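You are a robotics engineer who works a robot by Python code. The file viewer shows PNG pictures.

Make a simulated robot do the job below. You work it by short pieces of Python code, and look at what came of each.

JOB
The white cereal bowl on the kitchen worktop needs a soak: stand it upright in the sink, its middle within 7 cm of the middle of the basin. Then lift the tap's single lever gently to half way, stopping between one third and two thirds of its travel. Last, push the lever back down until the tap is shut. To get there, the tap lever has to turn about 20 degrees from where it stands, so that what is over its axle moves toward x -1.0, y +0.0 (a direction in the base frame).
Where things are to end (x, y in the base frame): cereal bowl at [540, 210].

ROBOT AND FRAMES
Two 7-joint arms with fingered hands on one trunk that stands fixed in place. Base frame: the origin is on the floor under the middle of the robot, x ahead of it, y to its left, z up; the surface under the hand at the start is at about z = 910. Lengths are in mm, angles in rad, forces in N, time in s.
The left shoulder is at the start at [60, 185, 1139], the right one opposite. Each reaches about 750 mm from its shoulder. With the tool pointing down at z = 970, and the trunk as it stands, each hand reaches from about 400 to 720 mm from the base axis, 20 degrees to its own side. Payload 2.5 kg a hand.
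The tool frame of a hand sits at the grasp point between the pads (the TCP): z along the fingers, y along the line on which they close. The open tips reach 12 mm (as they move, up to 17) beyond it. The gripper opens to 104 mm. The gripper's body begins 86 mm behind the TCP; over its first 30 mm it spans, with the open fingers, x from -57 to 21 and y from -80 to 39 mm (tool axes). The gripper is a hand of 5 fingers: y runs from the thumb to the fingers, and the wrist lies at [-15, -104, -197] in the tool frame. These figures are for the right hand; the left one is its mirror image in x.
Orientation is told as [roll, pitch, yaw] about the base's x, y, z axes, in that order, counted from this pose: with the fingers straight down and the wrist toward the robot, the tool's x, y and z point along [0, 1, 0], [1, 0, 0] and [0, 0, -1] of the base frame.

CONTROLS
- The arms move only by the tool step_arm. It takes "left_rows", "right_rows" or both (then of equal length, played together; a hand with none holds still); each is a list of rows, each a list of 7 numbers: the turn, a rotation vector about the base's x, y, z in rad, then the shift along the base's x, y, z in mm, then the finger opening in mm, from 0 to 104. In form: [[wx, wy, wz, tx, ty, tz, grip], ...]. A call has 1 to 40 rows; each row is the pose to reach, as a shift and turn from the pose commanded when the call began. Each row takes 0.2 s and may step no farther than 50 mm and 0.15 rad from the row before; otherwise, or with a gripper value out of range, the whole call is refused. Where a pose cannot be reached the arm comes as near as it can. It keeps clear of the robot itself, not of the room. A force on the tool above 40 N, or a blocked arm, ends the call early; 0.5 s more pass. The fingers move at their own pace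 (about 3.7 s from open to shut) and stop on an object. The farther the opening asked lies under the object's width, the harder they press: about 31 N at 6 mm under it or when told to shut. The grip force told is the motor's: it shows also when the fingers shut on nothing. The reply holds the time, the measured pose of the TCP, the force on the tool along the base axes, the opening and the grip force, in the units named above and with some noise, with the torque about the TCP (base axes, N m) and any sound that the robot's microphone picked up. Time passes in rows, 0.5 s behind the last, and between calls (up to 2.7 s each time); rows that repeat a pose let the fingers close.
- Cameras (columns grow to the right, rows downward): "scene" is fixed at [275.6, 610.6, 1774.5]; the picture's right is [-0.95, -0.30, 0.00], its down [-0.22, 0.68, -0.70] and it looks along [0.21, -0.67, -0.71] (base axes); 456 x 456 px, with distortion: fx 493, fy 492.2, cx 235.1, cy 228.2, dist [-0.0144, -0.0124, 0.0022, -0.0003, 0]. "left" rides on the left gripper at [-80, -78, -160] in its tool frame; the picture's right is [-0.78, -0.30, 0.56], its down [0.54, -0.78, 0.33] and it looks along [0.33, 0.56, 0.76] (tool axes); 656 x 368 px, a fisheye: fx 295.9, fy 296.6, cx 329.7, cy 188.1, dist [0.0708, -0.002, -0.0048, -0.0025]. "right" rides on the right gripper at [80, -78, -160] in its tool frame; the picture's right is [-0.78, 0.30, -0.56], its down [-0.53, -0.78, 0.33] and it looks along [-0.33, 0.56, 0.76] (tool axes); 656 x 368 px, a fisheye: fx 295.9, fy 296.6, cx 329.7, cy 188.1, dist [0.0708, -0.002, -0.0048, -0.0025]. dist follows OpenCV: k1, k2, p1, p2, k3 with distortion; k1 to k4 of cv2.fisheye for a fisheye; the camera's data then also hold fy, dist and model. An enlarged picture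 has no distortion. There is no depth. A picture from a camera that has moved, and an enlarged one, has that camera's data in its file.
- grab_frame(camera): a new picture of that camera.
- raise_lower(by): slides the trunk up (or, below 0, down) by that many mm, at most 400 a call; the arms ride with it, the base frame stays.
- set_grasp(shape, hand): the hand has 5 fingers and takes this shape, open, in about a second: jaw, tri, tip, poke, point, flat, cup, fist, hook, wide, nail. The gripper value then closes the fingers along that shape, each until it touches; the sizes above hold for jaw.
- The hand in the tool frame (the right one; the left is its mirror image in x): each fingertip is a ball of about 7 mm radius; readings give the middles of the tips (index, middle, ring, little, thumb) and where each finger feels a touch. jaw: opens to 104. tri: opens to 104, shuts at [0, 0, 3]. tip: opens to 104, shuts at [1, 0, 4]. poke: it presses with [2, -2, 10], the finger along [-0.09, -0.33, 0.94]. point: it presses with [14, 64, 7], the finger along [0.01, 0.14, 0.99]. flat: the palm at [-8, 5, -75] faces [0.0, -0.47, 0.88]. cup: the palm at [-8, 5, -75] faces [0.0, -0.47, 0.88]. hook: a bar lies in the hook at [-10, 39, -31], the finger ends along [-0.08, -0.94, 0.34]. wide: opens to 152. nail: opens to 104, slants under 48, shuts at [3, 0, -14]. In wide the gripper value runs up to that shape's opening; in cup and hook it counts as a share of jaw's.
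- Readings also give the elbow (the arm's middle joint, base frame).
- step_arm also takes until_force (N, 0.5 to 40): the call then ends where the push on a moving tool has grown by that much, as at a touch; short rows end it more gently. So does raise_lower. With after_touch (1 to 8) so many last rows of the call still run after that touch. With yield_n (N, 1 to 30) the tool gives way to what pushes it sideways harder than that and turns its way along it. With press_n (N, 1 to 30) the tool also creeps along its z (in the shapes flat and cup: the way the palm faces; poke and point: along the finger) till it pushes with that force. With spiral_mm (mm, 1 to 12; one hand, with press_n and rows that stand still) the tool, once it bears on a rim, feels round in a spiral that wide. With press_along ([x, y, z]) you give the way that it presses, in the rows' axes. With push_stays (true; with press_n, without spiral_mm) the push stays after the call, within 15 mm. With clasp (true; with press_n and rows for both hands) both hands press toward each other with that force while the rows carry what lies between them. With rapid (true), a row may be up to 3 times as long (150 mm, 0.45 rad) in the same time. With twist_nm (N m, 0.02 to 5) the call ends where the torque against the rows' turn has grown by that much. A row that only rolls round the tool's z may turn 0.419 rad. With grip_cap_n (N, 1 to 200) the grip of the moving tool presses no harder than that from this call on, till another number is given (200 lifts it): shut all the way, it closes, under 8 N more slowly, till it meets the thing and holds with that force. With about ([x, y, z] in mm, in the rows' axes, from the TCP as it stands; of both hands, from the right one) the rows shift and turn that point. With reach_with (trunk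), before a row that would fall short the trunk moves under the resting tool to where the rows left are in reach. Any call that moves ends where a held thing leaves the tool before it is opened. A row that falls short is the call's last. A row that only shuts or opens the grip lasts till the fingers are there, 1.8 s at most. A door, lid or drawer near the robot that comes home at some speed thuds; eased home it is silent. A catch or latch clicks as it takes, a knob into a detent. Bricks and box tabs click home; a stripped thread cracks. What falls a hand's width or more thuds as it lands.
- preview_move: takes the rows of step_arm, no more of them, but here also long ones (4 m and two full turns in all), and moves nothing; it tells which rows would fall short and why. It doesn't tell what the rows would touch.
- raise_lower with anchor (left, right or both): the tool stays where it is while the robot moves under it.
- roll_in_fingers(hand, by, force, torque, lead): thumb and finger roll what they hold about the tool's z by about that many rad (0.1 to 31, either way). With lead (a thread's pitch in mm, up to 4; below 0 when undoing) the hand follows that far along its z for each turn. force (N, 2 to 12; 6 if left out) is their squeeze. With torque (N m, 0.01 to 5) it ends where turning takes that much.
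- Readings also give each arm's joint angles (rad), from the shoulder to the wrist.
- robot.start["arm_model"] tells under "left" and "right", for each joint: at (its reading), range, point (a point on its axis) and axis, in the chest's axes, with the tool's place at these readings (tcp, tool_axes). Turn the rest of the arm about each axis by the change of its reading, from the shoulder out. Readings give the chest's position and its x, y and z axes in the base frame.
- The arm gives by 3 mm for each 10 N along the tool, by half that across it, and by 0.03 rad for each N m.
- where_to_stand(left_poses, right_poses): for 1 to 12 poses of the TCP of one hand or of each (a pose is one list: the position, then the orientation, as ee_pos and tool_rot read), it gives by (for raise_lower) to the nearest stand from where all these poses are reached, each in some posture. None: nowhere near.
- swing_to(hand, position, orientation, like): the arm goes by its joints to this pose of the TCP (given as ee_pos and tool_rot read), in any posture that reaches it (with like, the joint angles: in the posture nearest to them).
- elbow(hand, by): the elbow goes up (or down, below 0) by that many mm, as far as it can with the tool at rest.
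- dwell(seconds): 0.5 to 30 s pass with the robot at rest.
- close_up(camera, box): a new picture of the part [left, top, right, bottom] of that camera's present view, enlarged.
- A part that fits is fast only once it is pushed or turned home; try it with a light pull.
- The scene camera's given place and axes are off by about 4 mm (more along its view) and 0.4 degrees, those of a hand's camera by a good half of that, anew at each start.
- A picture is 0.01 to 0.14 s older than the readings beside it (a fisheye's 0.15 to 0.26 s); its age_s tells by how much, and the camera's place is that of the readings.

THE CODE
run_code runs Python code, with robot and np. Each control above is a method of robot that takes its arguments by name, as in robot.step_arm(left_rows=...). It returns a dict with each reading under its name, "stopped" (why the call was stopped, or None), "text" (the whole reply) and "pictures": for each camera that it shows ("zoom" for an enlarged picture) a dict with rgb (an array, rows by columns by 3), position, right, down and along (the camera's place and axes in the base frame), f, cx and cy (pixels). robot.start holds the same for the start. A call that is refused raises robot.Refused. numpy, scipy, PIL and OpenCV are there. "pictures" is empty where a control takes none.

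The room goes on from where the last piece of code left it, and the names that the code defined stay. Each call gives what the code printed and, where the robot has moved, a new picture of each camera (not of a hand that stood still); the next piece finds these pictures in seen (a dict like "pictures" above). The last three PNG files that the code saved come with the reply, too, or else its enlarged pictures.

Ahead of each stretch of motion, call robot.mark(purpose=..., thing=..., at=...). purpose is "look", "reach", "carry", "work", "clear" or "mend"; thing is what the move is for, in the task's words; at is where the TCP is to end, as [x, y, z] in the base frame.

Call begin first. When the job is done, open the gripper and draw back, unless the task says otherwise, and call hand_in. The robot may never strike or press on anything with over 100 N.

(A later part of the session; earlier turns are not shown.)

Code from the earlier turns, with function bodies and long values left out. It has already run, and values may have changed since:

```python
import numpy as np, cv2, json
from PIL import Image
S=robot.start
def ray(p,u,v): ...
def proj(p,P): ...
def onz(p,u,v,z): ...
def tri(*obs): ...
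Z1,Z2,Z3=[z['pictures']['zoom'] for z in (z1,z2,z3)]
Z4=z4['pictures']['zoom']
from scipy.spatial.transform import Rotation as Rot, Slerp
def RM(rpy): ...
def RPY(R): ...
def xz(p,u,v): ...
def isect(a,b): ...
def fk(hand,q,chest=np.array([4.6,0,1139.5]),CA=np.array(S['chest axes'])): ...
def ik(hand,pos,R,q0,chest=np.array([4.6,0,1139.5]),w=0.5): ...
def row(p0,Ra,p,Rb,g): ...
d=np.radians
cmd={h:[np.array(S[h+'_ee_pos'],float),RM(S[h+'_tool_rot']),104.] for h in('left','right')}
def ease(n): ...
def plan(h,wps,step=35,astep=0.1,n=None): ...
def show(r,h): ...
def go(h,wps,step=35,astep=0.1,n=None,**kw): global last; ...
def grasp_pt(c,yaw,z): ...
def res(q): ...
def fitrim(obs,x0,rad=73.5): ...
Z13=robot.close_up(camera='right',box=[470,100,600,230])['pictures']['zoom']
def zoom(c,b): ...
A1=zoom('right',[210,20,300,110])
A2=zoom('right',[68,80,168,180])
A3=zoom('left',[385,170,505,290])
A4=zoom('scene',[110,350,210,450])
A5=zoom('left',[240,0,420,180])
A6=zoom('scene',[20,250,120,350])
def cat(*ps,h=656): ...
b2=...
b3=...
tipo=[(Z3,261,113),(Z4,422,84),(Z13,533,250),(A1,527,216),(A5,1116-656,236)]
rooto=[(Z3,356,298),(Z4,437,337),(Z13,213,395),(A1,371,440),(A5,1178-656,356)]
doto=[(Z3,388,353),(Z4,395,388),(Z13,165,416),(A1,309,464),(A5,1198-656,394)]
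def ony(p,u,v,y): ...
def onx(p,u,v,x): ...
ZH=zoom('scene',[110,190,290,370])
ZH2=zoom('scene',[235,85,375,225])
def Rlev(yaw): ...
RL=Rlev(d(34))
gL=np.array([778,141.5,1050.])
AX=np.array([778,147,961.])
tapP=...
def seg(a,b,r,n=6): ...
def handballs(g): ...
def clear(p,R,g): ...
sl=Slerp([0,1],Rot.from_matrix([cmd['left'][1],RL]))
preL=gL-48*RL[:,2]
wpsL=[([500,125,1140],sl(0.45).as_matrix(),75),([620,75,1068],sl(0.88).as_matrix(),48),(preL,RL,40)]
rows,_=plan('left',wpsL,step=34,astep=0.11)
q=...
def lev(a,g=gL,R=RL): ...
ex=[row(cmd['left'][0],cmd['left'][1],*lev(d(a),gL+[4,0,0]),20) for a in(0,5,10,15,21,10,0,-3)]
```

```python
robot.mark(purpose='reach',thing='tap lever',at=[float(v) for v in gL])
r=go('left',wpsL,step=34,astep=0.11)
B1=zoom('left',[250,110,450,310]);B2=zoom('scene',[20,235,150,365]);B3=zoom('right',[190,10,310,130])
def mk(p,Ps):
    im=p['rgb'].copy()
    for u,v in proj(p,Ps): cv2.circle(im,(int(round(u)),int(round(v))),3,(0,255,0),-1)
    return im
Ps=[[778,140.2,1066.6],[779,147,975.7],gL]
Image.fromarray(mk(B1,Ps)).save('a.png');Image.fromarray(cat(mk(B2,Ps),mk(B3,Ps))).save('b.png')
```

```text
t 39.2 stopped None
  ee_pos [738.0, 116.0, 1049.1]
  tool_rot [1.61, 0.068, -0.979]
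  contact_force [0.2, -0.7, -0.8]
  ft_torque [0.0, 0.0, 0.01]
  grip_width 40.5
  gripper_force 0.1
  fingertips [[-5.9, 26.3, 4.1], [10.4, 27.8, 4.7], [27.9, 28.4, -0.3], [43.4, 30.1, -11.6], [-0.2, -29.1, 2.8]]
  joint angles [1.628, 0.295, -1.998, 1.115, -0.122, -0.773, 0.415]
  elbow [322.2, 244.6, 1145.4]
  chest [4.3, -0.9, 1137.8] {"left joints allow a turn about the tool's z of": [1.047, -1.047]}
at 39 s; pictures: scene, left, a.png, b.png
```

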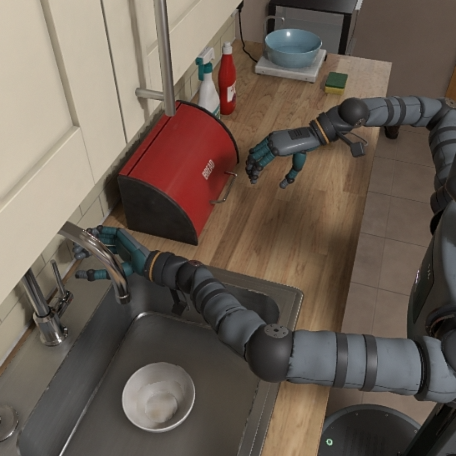

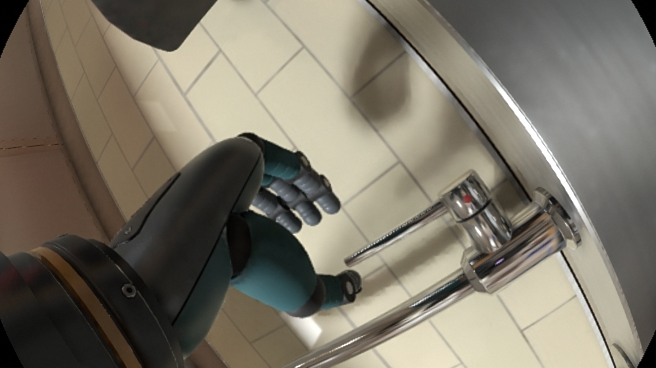

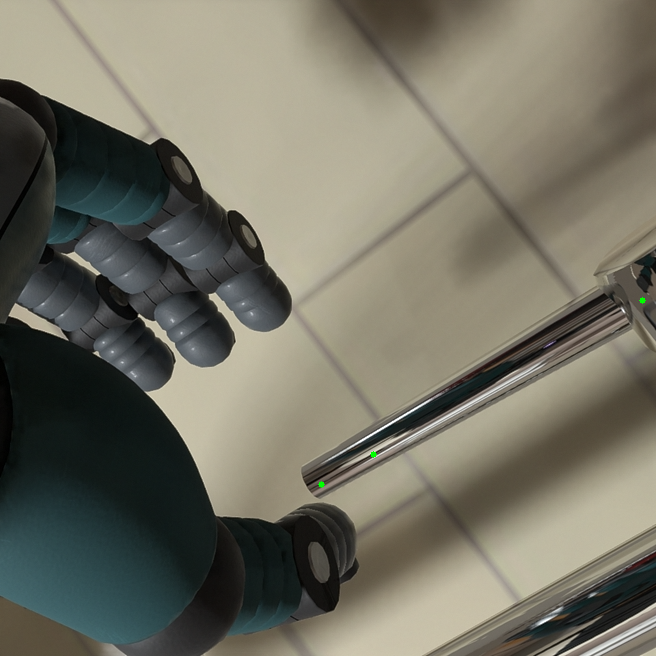

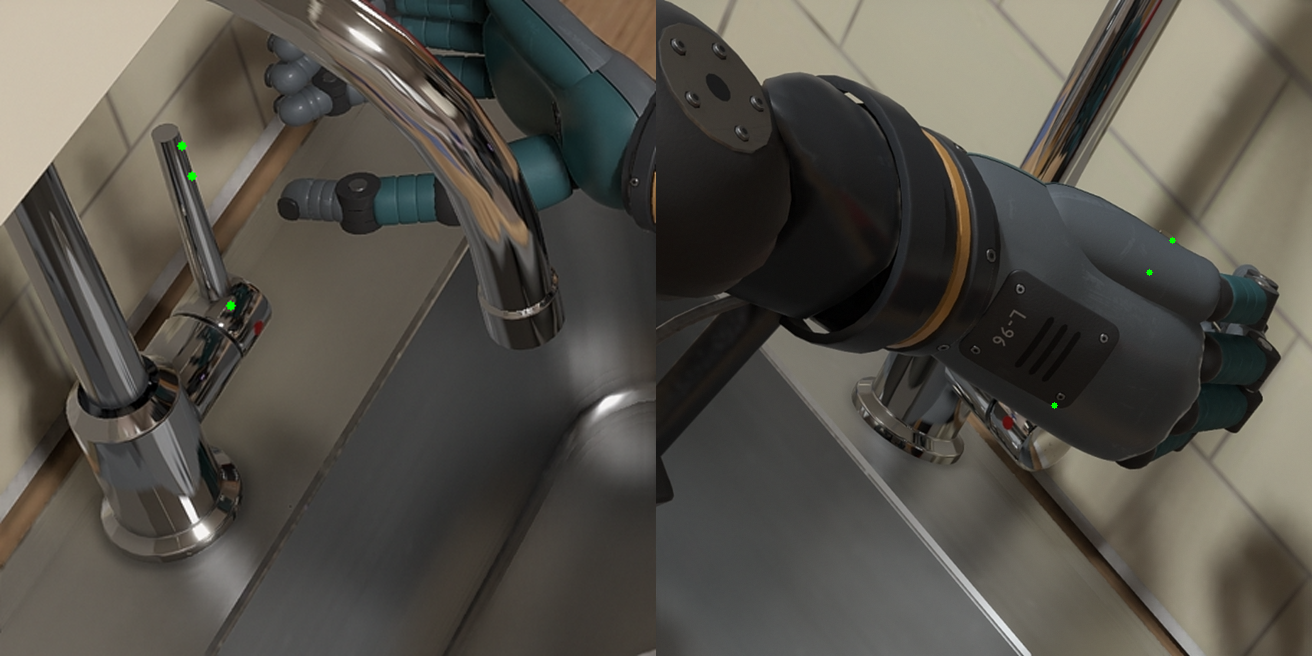

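```python
Rh=RM(last['left_tool_rot']);ph=np.array(last['left_ee_pos'])
tips=ph+np.array(last['left_fingertips'])@Rh.T
k=656/456
print(tips);print(proj(B1,tips));print(proj(B2,tips)*k)
o2=np.mean([proj(B2,tips[4])[0]*k-[297,199],proj(B2,tips[0])[0]*k-[295,106],proj(B2,tips[1])[0]*k-[286,75]],0)
o1=np.mean([proj(B1,tips[0])[0]-[263,304],proj(B1,tips[1])[0]-[208,341],proj(B1,tips[4])[0]-[328,532]],0)
print(o1,o2)
T=tri((B1,309+o1[0],482+o1[1]),(B2,(165+o2[0])/k,(132+o2[1])/k));print(T,Rh.T@(T[0]-ph))
print(tri((B1,309,482),(Z3,261,113),(A5,1116-656,236)))
T2=tri((B1,622+o1[0],303+o1[1]),(B2,(216+o2[0])/k,(291+o2[1])/k));print(T2)
print(tri((seen['left'],467,199),(B2,(258+o2[0])/k,(328+o2[1])/k),(Z3,388,353)))
```

```text
[[ 756.012   96.961 1041.591]
 [ 757.433   94.777 1057.763]
 [ 753.706   90.135 1074.973]
 [ 745.347   81.242 1089.868]
 [ 724.129  141.666 1050.987]]
[[264.179 315.242]
 [210.306 345.912]
 [142.019 375.046]
 [ 61.442 390.109]
 [322.865 558.155]]
[[308.038 118.625]
 [298.315  86.316]
 [302.977  49.987]
 [325.612  11.981]
 [317.035 208.036]]
[-0.55  14.103] [15.129 10.992]
(array([ 776.6,  141.3, 1070.4]), [0.7, 0.7]) [19.462 -0.913 46.948]
(array([ 778.4,  139.1, 1069. ]), [0.9, 0.2, 0.7])
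(array([776.3, 147.8, 981. ]), [0.9, 0.9])
(array([761.7, 148.1, 964.2]), [1.5, 1.7, 0.3])
at 39 s; pictures: none, as the robot has not moved
```

```python
gL=np.array([778.3,141,1051.5]);AX=np.array([778,147,962.5])
r=go('left',[(gL,RL,34)],step=12,until_force=5)
if not r['stopped']:
    r=robot.step_arm(left_rows=[[0,0,0,0,0,0,0]]*2,grip_cap_n=14);cmd['left'][2]=0;last=r;show(r,'left')
C1=zoom('left',[230,130,450,350]);C2=zoom('scene',[20,235,150,365])
Image.fromarray(cat(C1,C2)).save('a.png')
```

```text
t 41.7 stopped None
  ee_pos [777.5, 140.5, 1052.4]
  tool_rot [1.61, 0.068, -0.979]
  contact_force [0.1, 0.5, 0.3]
  ft_torque [0.0, 0.01, 0.01]
  grip_width 34.3
  gripper_force 0.0
  fingertips [[-6.7, 23.5, 4.0], [11.3, 23.8, 3.9], [26.8, 25.5, 0.0], [41.9, 27.2, -11.9], [0.3, -25.4, 3.3]]
  joint angles [1.583, 0.211, -2.004, 0.78, -0.187, -0.539, 0.503]
  elbow [329.0, 222.9, 1135.1]
  chest [4.6, -1.9, 1139.9] {"left joints allow a turn about the tool's z of": [0.349, -0.524]}
t 43.5 stopped None
  ee_pos [779.9, 142.7, 1051.1]
  tool_rot [1.611, 0.069, -0.979]
  contact_force [1.4, 1.3, 0.3]
  ft_torque [0.02, 0.0, 0.01]
  grip_width 6.1
  gripper_force 14.2
  fingertips [[-6.2, 10.9, 3.7], [10.5, 12.1, 3.7], [26.9, 5.1, 1.2], [42.7, 7.7, -12.2], [-0.9, -9.2, 2.0]]
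  joint angles [1.583, 0.211, -2.004, 0.777, -0.185, -0.538, 0.501]
  elbow [329.0, 222.9, 1135.1]
  chest [5.1, -1.6, 1139.9] {'left_mean force': [0.18, 0.15, 0.15], 'left_touch': [[-6.1, 7.2, 2.7], [10.8, 6.3, 1.8], [22.2, 3.9, -0.7], None, [-1.1, -4.9, 0.7]], 'right_mean force': [0.02, -0.01, -0.02], "left joints allow a turn about the tool's z of": [0.349, -0.524]}
at 43 s; pictures: scene, left, a.png
```

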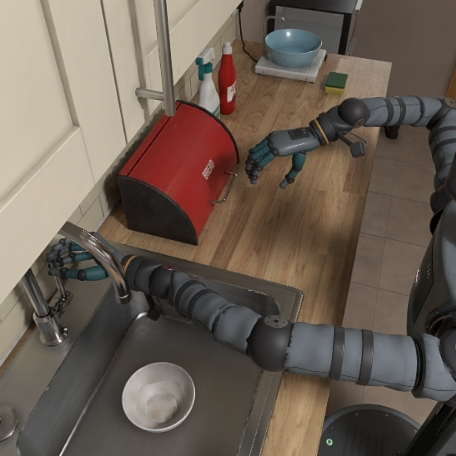

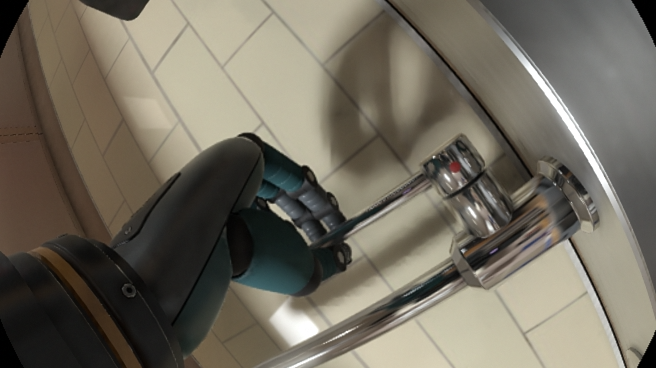

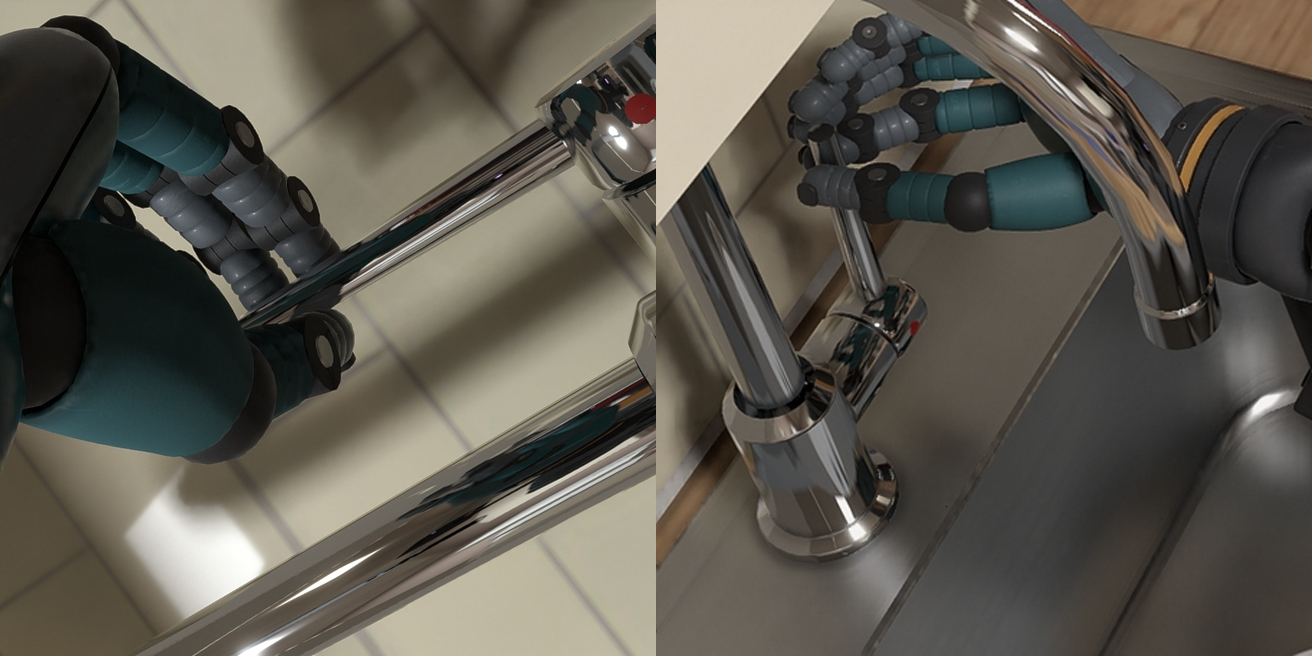

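```python
def arc(a0,a1,n,**kw):
    global last
    p0,Ra,_=cmd['left']
    rows=[row(p0,Ra,*lev(d(a0+(a1-a0)*t),gL,RL),0) for t in ease(n)]
    r=robot.step_arm(left_rows=rows,**kw);last=r
    if r['stopped']: cmd['left']=[np.array(r['left_ee_pos']),RM(r['left_tool_rot']),0]
    else: cmd['left']=[*lev(d(a1),gL,RL),0]
    show(r,'left');return r
robot.mark(purpose='work',thing='tap lever',at=[float(v) for v in lev(d(21),gL,RL)[0]])
r=arc(0,21,12,until_force=15)
D1=zoom('scene',[20,250,120,350]);D2=zoom('left',[270,100,510,340]);D3=zoom('right',[210,20,300,110])
def angmarks(p,off):
    im=p['rgb'].copy()
    for a in(0,13.3,20,26.7):
        for g in([777.5,140,1069.5],[761.5,148,963.5]):
            u,v=proj(p,lev(d(a),np.array(g),RL)[0])[0]+off;cv2.circle(im,(int(round(u)),int(round(v))),2,(0,255,0),-1)
    return im
offS=np.array([148,51])-proj(A6,[777.5,140,1069.5])[0];offR=np.array([309,464])-proj(A1,[761.5,148,963.5])[0]
Image.fromarray(cat(angmarks(D1,offS),D2)).save('a.png');Image.fromarray(angmarks(D3,offR)).save('b.png')
```

```text
t 46.3 stopped None
  ee_pos [746.0, 142.0, 1044.8]
  tool_rot [1.916, -0.135, -0.988]
  contact_force [3.6, 0.5, -0.3]
  ft_torque [-0.03, -0.02, 0.03]
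  grip_width 5.2
  gripper_force 14.1
  fingertips [[-6.2, 10.9, 3.7], [10.5, 12.1, 3.7], [28.0, 4.5, 0.3], [42.7, 7.7, -12.2], [-0.8, -9.2, 2.6]]
  joint angles [1.403, 0.218, -1.993, 0.791, -0.764, -0.939, 0.897]
  elbow [323.6, 223.8, 1087.8]
  chest [5.8, -1.6, 1139.5] {'left_touch': [[-6.0, 6.6, 2.5], [11.5, 6.8, 1.5], [21.9, 3.3, 0.3], None, [-0.8, -4.7, 0.8]], "left joints allow a turn about the tool's z of": [1.396, -0.349]}
at 47 s; pictures: scene, left, a.png, b.png
```

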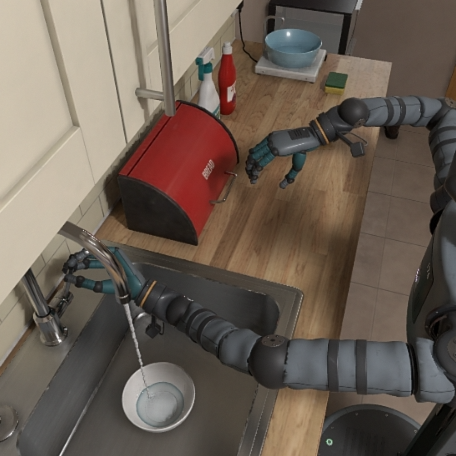

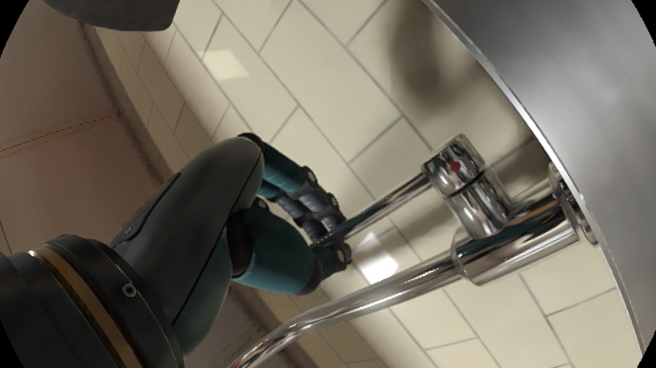

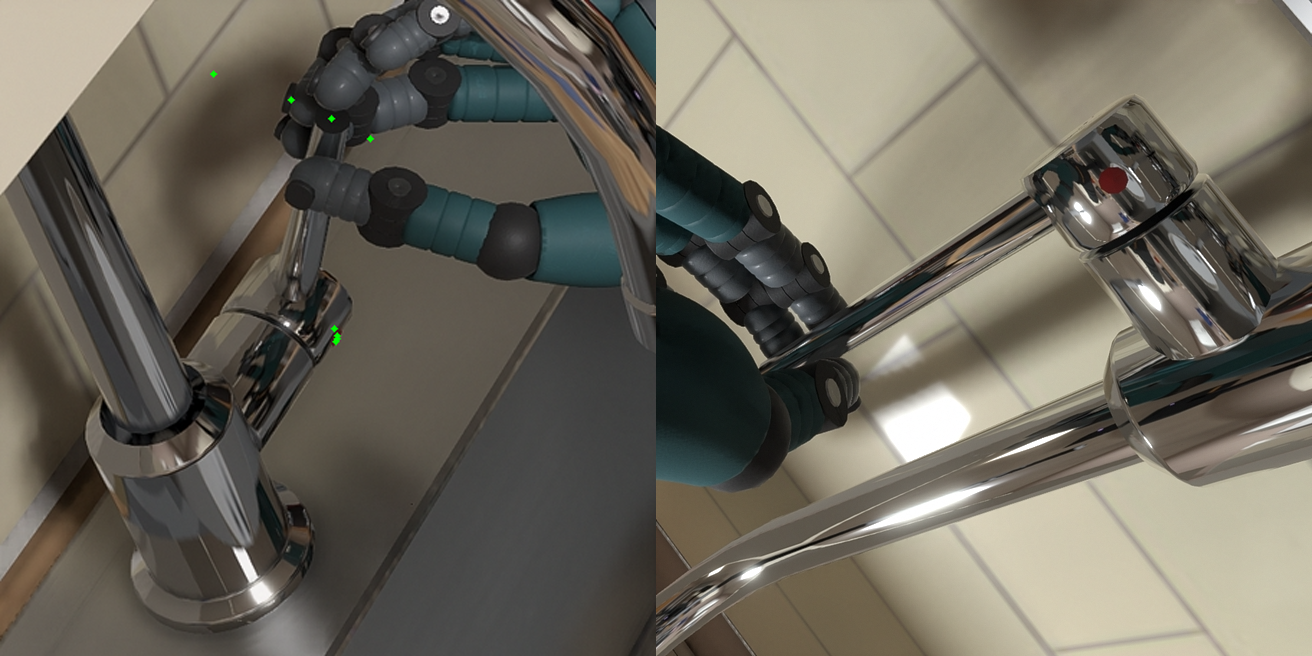

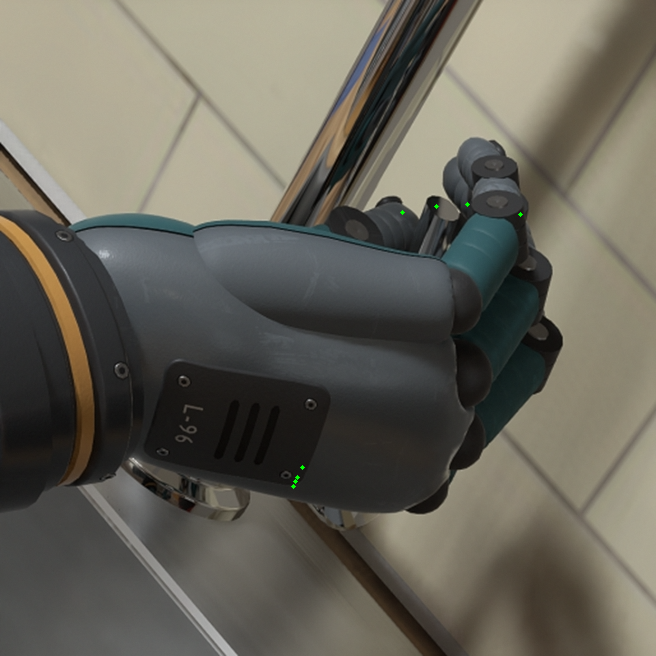

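```python
robot.dwell(seconds=1.5)
robot.mark(purpose='work',thing='tap lever',at=[float(v) for v in lev(d(-2.5),gL,RL)[0]])
r=arc(21,-2.5,14,until_force=16)
E1=zoom('scene',[20,250,120,350]);E2=zoom('scene',[80,280,240,440]);E3=zoom('right',[210,20,300,110]);E4=zoom('left',[230,130,450,350])
Image.fromarray(cat(angmarks(A6,offS),angmarks(E1,offS))).save('a.png');Image.fromarray(cat(E2,angmarks(E3,offR))).save('b.png');Image.fromarray(cat(C1,E4)).save('c.png')
```

```text
t 52.8 stopped stopped in row 9 (left hand): the held thing left the tool; the commanded pose is now the measured one
  ee_pos [768.7, 149.6, 1052.6]
  tool_rot [1.704, 0.005, -0.971]
  contact_force [-2.6, 5.1, -0.7]
  ft_torque [0.02, -0.02, -0.12]
  grip_width 2.9
  gripper_force 13.5
  fingertips [[-5.7, 4.7, 2.3], [11.1, 5.3, 2.5], [27.7, 3.4, -0.3], [42.3, 6.7, -11.8], [0.0, -3.9, 1.4]]
  joint angles [1.518, 0.265, -1.934, 0.85, -0.435, -0.653, 0.623]
  elbow [325.9, 237.9, 1117.3]
  chest [4.2, 0.0, 1138.2] {'left_touch': [None, None, None, None, [0.0, -5.3, -18.0]], "left joints allow a turn about the tool's z of": [0.873, -0.524], 'stopped in row 9 (left hand)': 'the held thing left the tool; the commanded pose is now the measured one'}
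at 53 s; pictures: scene, left, a.png, b.png, c.png
```

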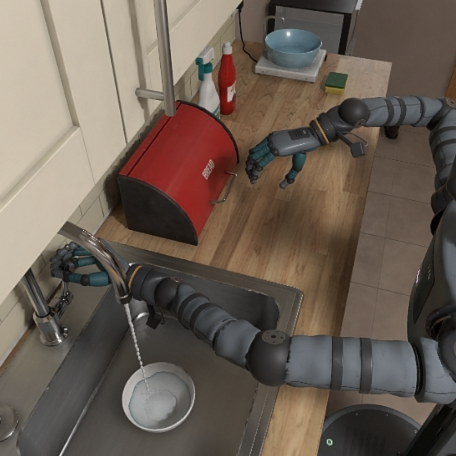

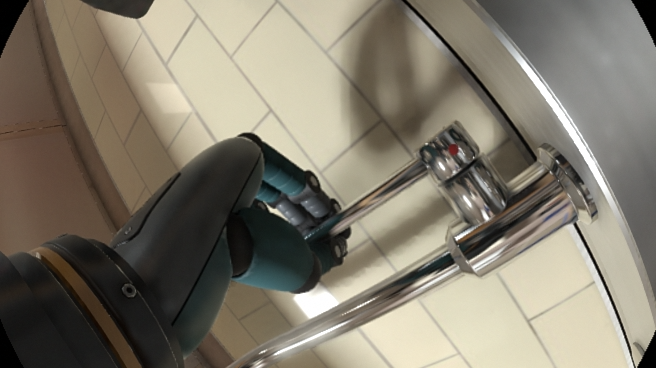

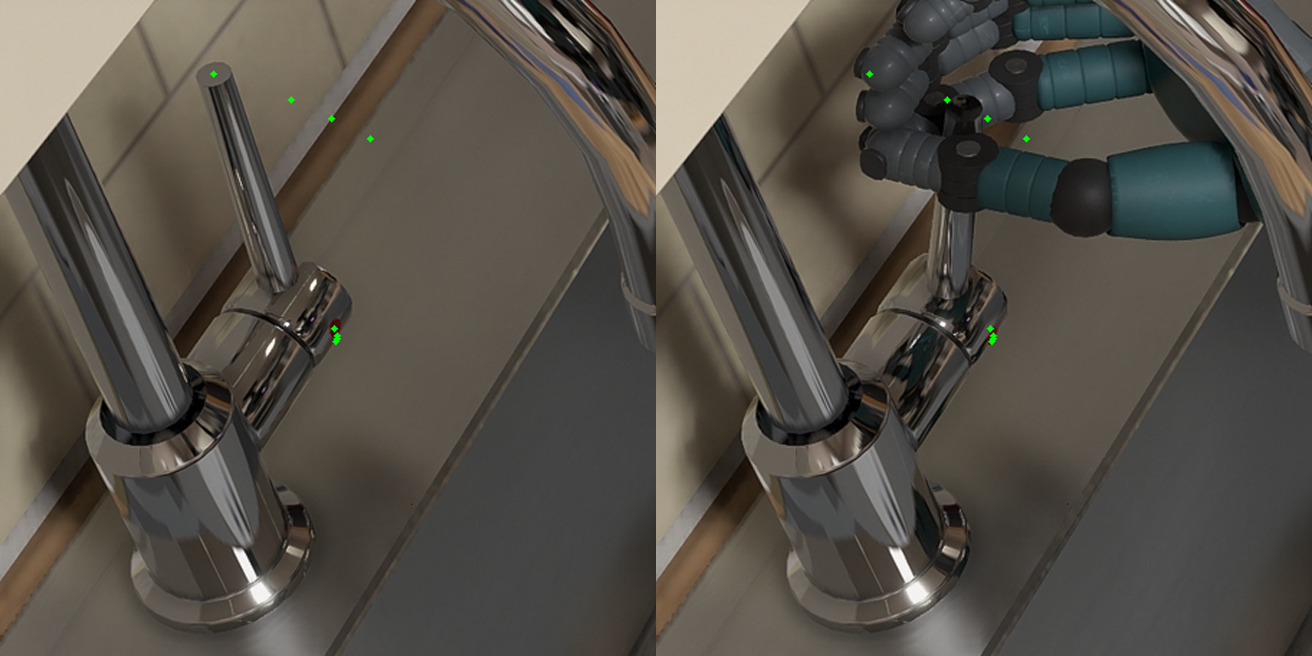

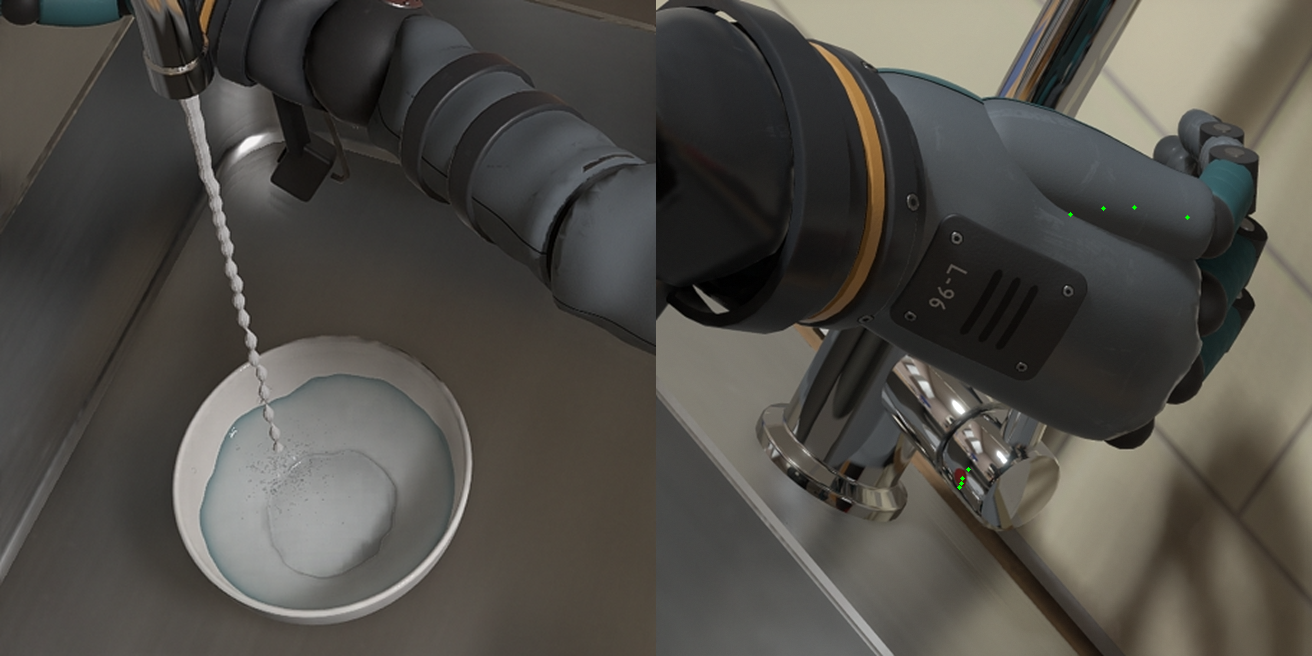

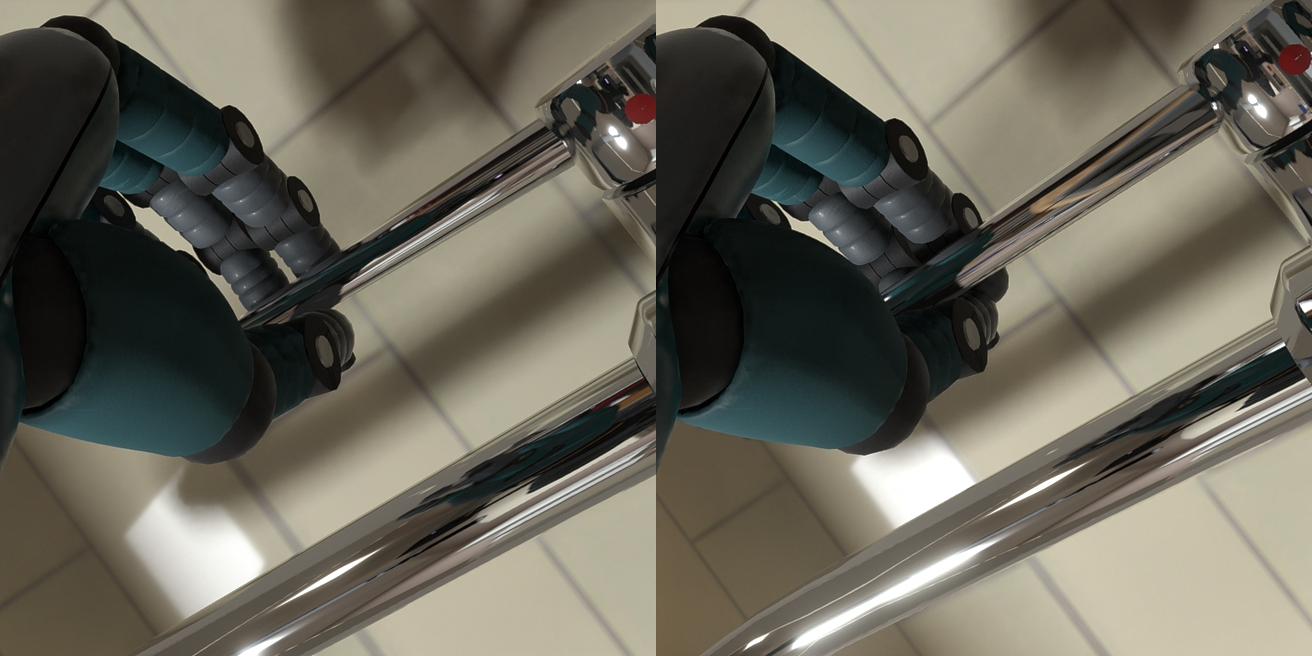

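```python
p0,Ra,_=cmd['left']
Rpush=Rot.from_rotvec([0,-d(7),0]).as_matrix()@Rlev(d(41))
back=p0-52*Ra[:,2]-1*Ra[:,1]
front=np.array([721,151,1046.])
cmd['left'][2]=28
rws,end=plan('left',[(p0-36*Ra[:,2]-1*Ra[:,1],Ra,28),(back,Ra,24),(front,Rpush,0)],n=11,step=12,astep=0.06)
rws=[[0,0,0,0,0,0,28]]+rws
pend=np.array([768,151,1048.])
print(back,[round(clear(p,Rpush,0)) for p in(front,pend)])
pv=robot.preview_move(left_rows=rws+[row(p0,Ra,pend,Rpush,0)]);print(pv['text'])
if 'every row is in reach' in pv['text']:
    robot.mark(purpose='mend',thing='tap lever',at=[float(v) for v in front])
    r=robot.step_arm(left_rows=rws);last=r;show(r,'left')
    if not r['stopped']:
        cmd['left']=[front,Rpush,0]
        robot.mark(purpose='work',thing='tap lever',at=[762,151,1048])
        rows=[row(front,Rpush,front+(pend-front)*t,Rpush,0) for t in np.array([4,9,14,19,24,29,33,36,39,41,43,45,47])/47]
        r=robot.step_arm(left_rows=rows,until_force=9);last=r;show(r,'left')
        cmd['left']=[np.array(r['left_ee_pos']) if r['stopped'] else pend,Rpush,0]
E1=zoom('scene',[20,250,120,350]);E2=zoom('scene',[80,280,240,440]);E3=zoom('right',[210,20,300,110]);E4=zoom('left',[270,100,510,340])
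Image.fromarray(cat(angmarks(A6,offS),angmarks(E1,offS))).save('a.png');Image.fromarray(cat(E2,E4)).save('b.png')
```

```text
[ 725.573  121.361 1045.699] [55, 28]
every row is in reach
left fingertips at the last pose, as now bent (base frame): [[773.0, 147.0, 1041.0], [770.0, 145.0, 1059.0], [766.0, 143.0, 1075.0], [756.0, 133.0, 1089.0], [765.0, 151.0, 1048.0]]
t 57.6 stopped None
  ee_pos [719.8, 147.6, 1045.7]
  tool_rot [1.716, -0.02, -0.855]
  contact_force [-0.7, 0.6, 0.8]
  ft_torque [0.04, 0.03, 0.01]
  grip_width 0.0
  gripper_force 0.0
  fingertips [[-6.5, 6.6, 3.6], [11.1, 3.9, 3.8], [27.6, 3.0, 0.9], [42.3, 6.7, -11.8], [0.0, -9.2, 2.9]]
  joint angles [1.524, 0.342, -1.934, 1.166, -0.318, -0.995, 0.473]
  elbow [320.4, 255.8, 1121.5]
  chest [4.2, 0.4, 1139.9] {"left joints allow a turn about the tool's z of": [1.396, -0.873]}
t 61.1 stopped stopped in row 13 (left hand): the force on the tool changed by as much as was asked; the commanded pose now lies on the row's line, as far along as the tool got
  ee_pos [763.6, 146.9, 1047.7]
  tool_rot [1.717, -0.021, -0.857]
  contact_force [-6.7, 0.1, 1.2]
  ft_torque [0.01, -0.03, -0.05]
  grip_width 0.0
  gripper_force 3.2
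  fingertips [[-5.8, 1.0, 4.0], [10.7, 0.0, 2.6], [27.6, 3.0, 0.9], [42.3, 6.7, -11.8], [0.7, -8.1, 2.9]]
  joint angles [1.471, 0.168, -1.906, 0.744, -0.37, -0.761, 0.555]
  elbow [328.1, 211.6, 1105.3]
  chest [2.6, 0.0, 1139.6] {'left_touch': [[-2.7, 4.1, 4.5], [9.1, 7.2, 3.2], None, None, None], "left joints allow a turn about the tool's z of": [0.698, -0.349], 'stopped in row 13 (left hand)': "the force on the tool changed by as much as was asked; the commanded pose now lies on the row's line, as far along as the tool got"}
at 61 s; pictures: scene, left, a.png, b.png
```

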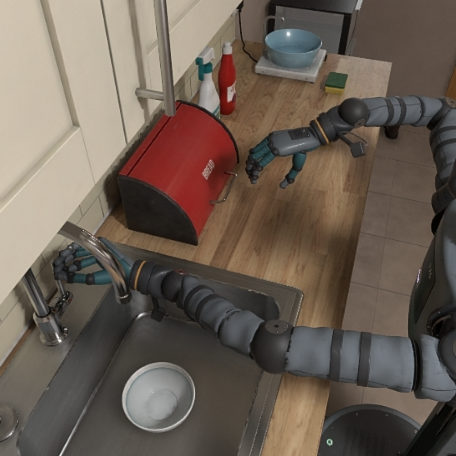

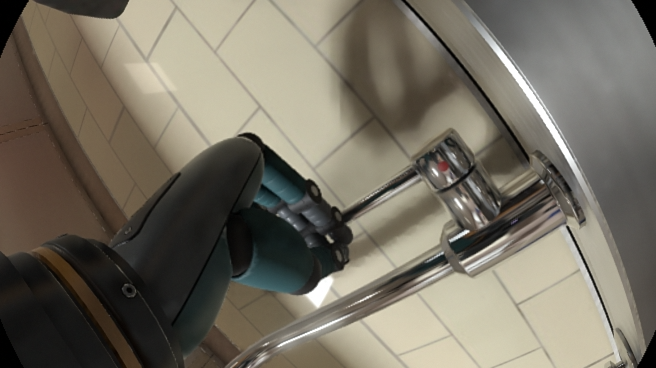

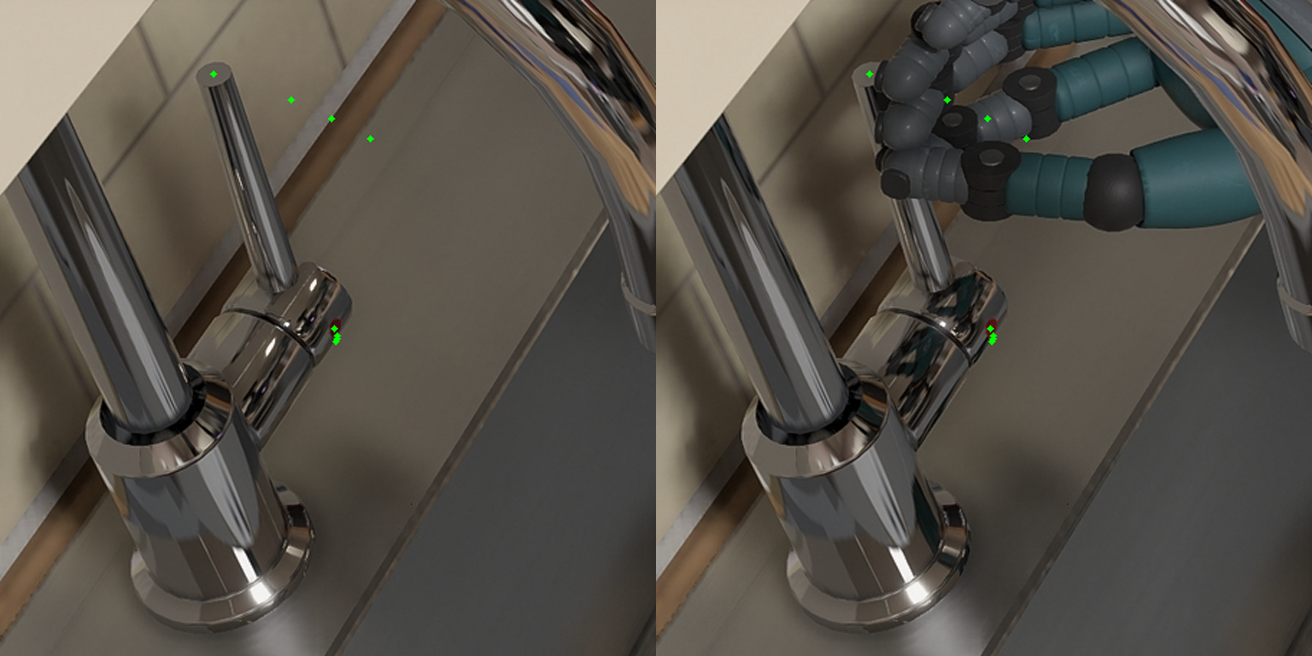

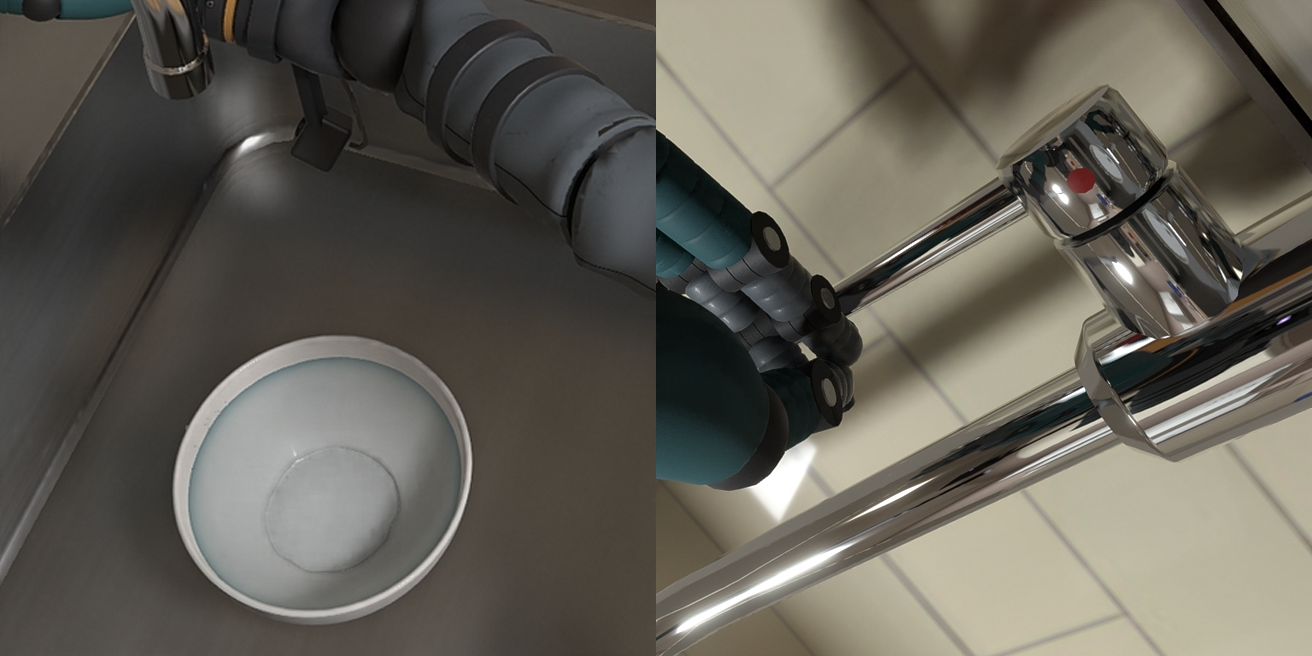

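```python
endp=np.array([565,70,1085.]);Rend=sl(0.85).as_matrix()
wps=[([712,120,1048],Rpush,0),([640,85,1060],sl(0.95).as_matrix(),55),(endp,Rend,104)]
rows,_=plan('left',wps,step=20)
print(min(clear(cmd['left'][0]+rw[3:6],Rot.from_rotvec(rw[:3]).as_matrix()@cmd['left'][1],rw[6]) for rw in rows))
pv=robot.preview_move(left_rows=rows);print(len(rows),pv['text'])
if 'every row is in reach' in pv['text']:
    robot.mark(purpose='clear',thing='tap lever',at=[float(v) for v in endp])
    r=go('left',wps,step=20)
F1=zoom('scene',[20,250,120,350]);F2=zoom('scene',[80,280,240,440]);F3=zoom('right',[210,20,300,110]);F4=zoom('scene',[110,350,210,450])
Image.fromarray(cat(angmarks(A6,offS),angmarks(F1,offS))).save('a.png');Image.fromarray(cat(F2,A4,F4,h=456)).save('b.png');Image.fromarray(cat(angmarks(A1,offR),angmarks(F3,offR))).save('c.png')
```

```text
34.903842703447985
17 every row is in reach
left fingertips at the last pose, as now bent (base frame): [[569.0, 71.0, 1078.0], [570.0, 75.0, 1095.0], [572.0, 74.0, 1112.0], [566.0, 65.0, 1130.0], [564.0, 79.0, 1085.0]]
t 65.0 stopped None
  ee_pos [566.2, 69.6, 1085.5]
  tool_rot [1.387, -0.049, -0.859]
  contact_force [-0.1, 0.2, -0.5]
  ft_torque [-0.02, 0.03, 0.01]
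  grip_width 85.6
  gripper_force 0.0
  fingertips [[-5.5, 47.8, 5.0], [11.2, 46.6, 3.8], [27.8, 48.5, 0.6], [42.5, 44.7, -12.9], [-0.2, -48.9, 4.2]]
  joint angles [1.67, 0.429, -1.705, 1.95, 0.162, -1.55, 0.269]
  elbow [316.1, 278.9, 1162.9]
  chest [4.1, -2.3, 1139.3] {"left joints allow a turn about the tool's z of": [2.269, -2.269]}
at 66 s; pictures: scene, left, a.png, b.png, c.png
```

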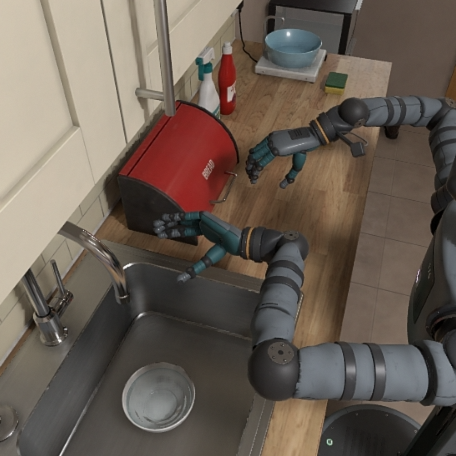

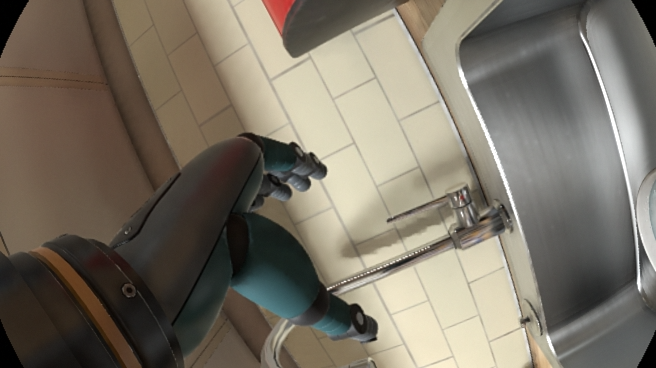

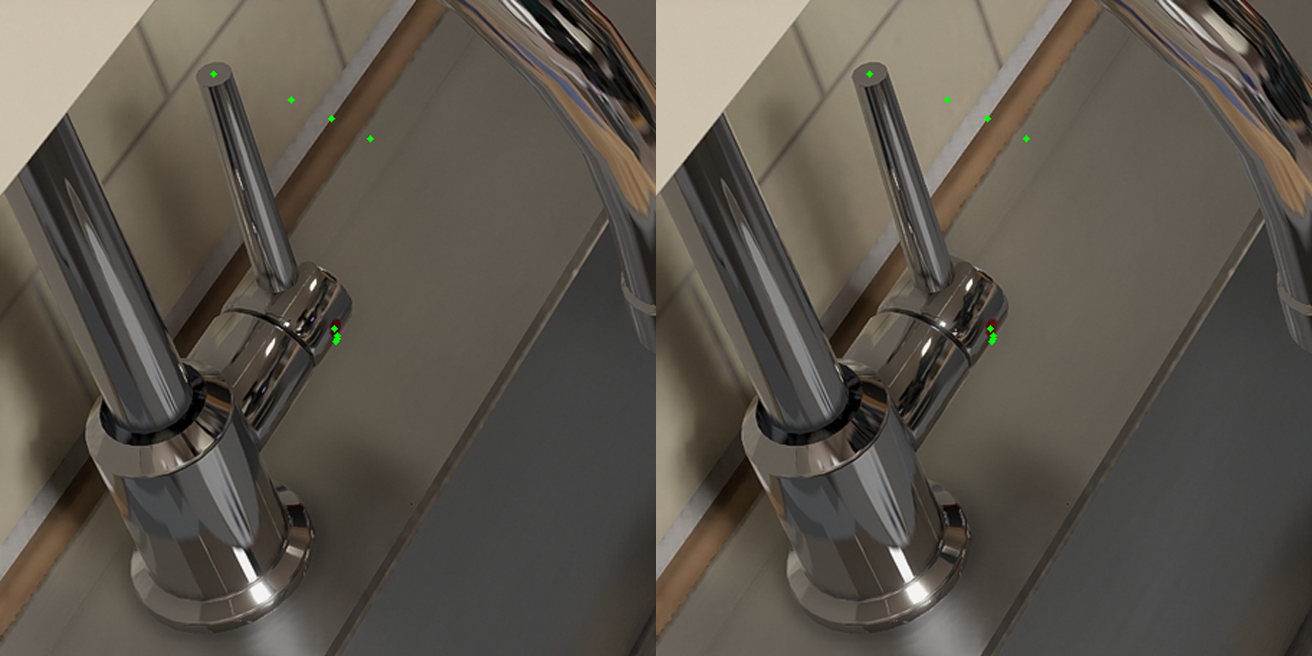

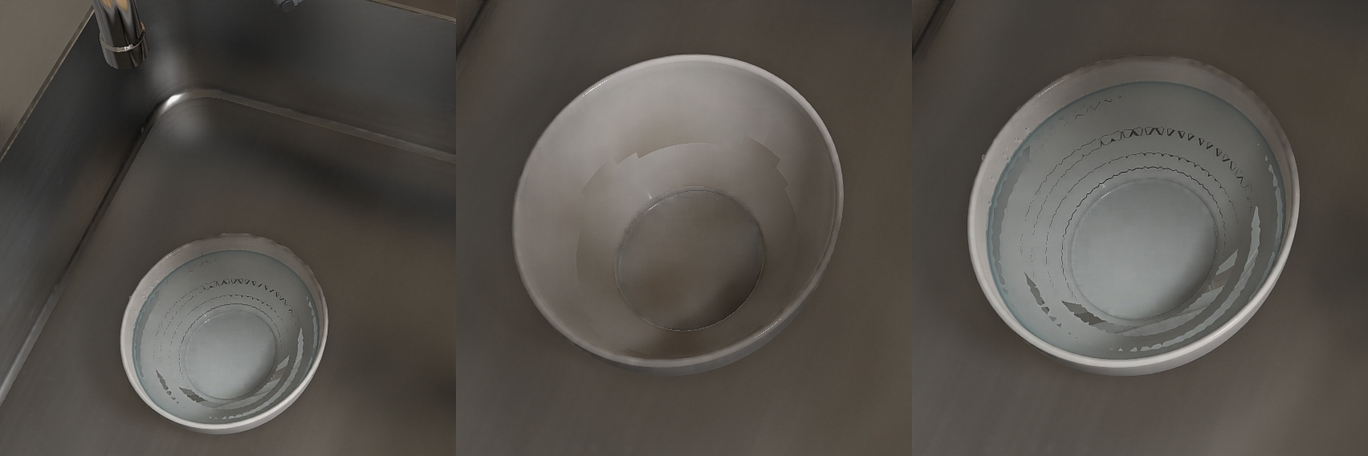

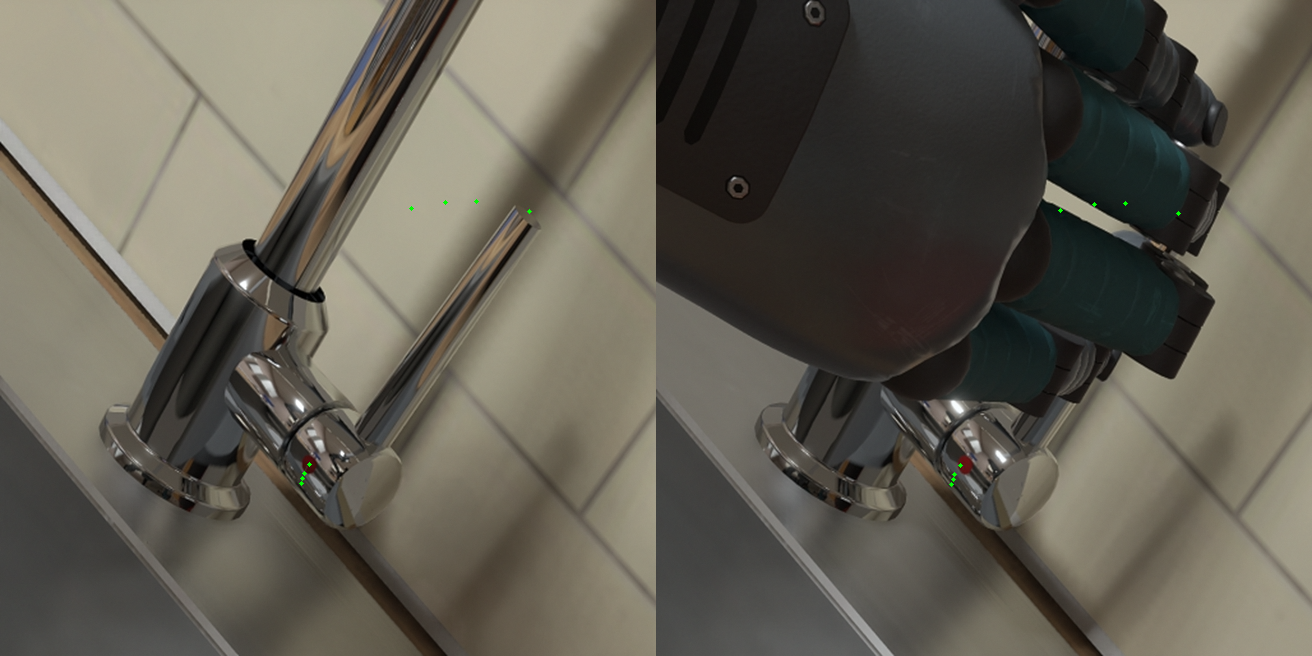

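Request:
hand_in()

```text
Handed in.
```

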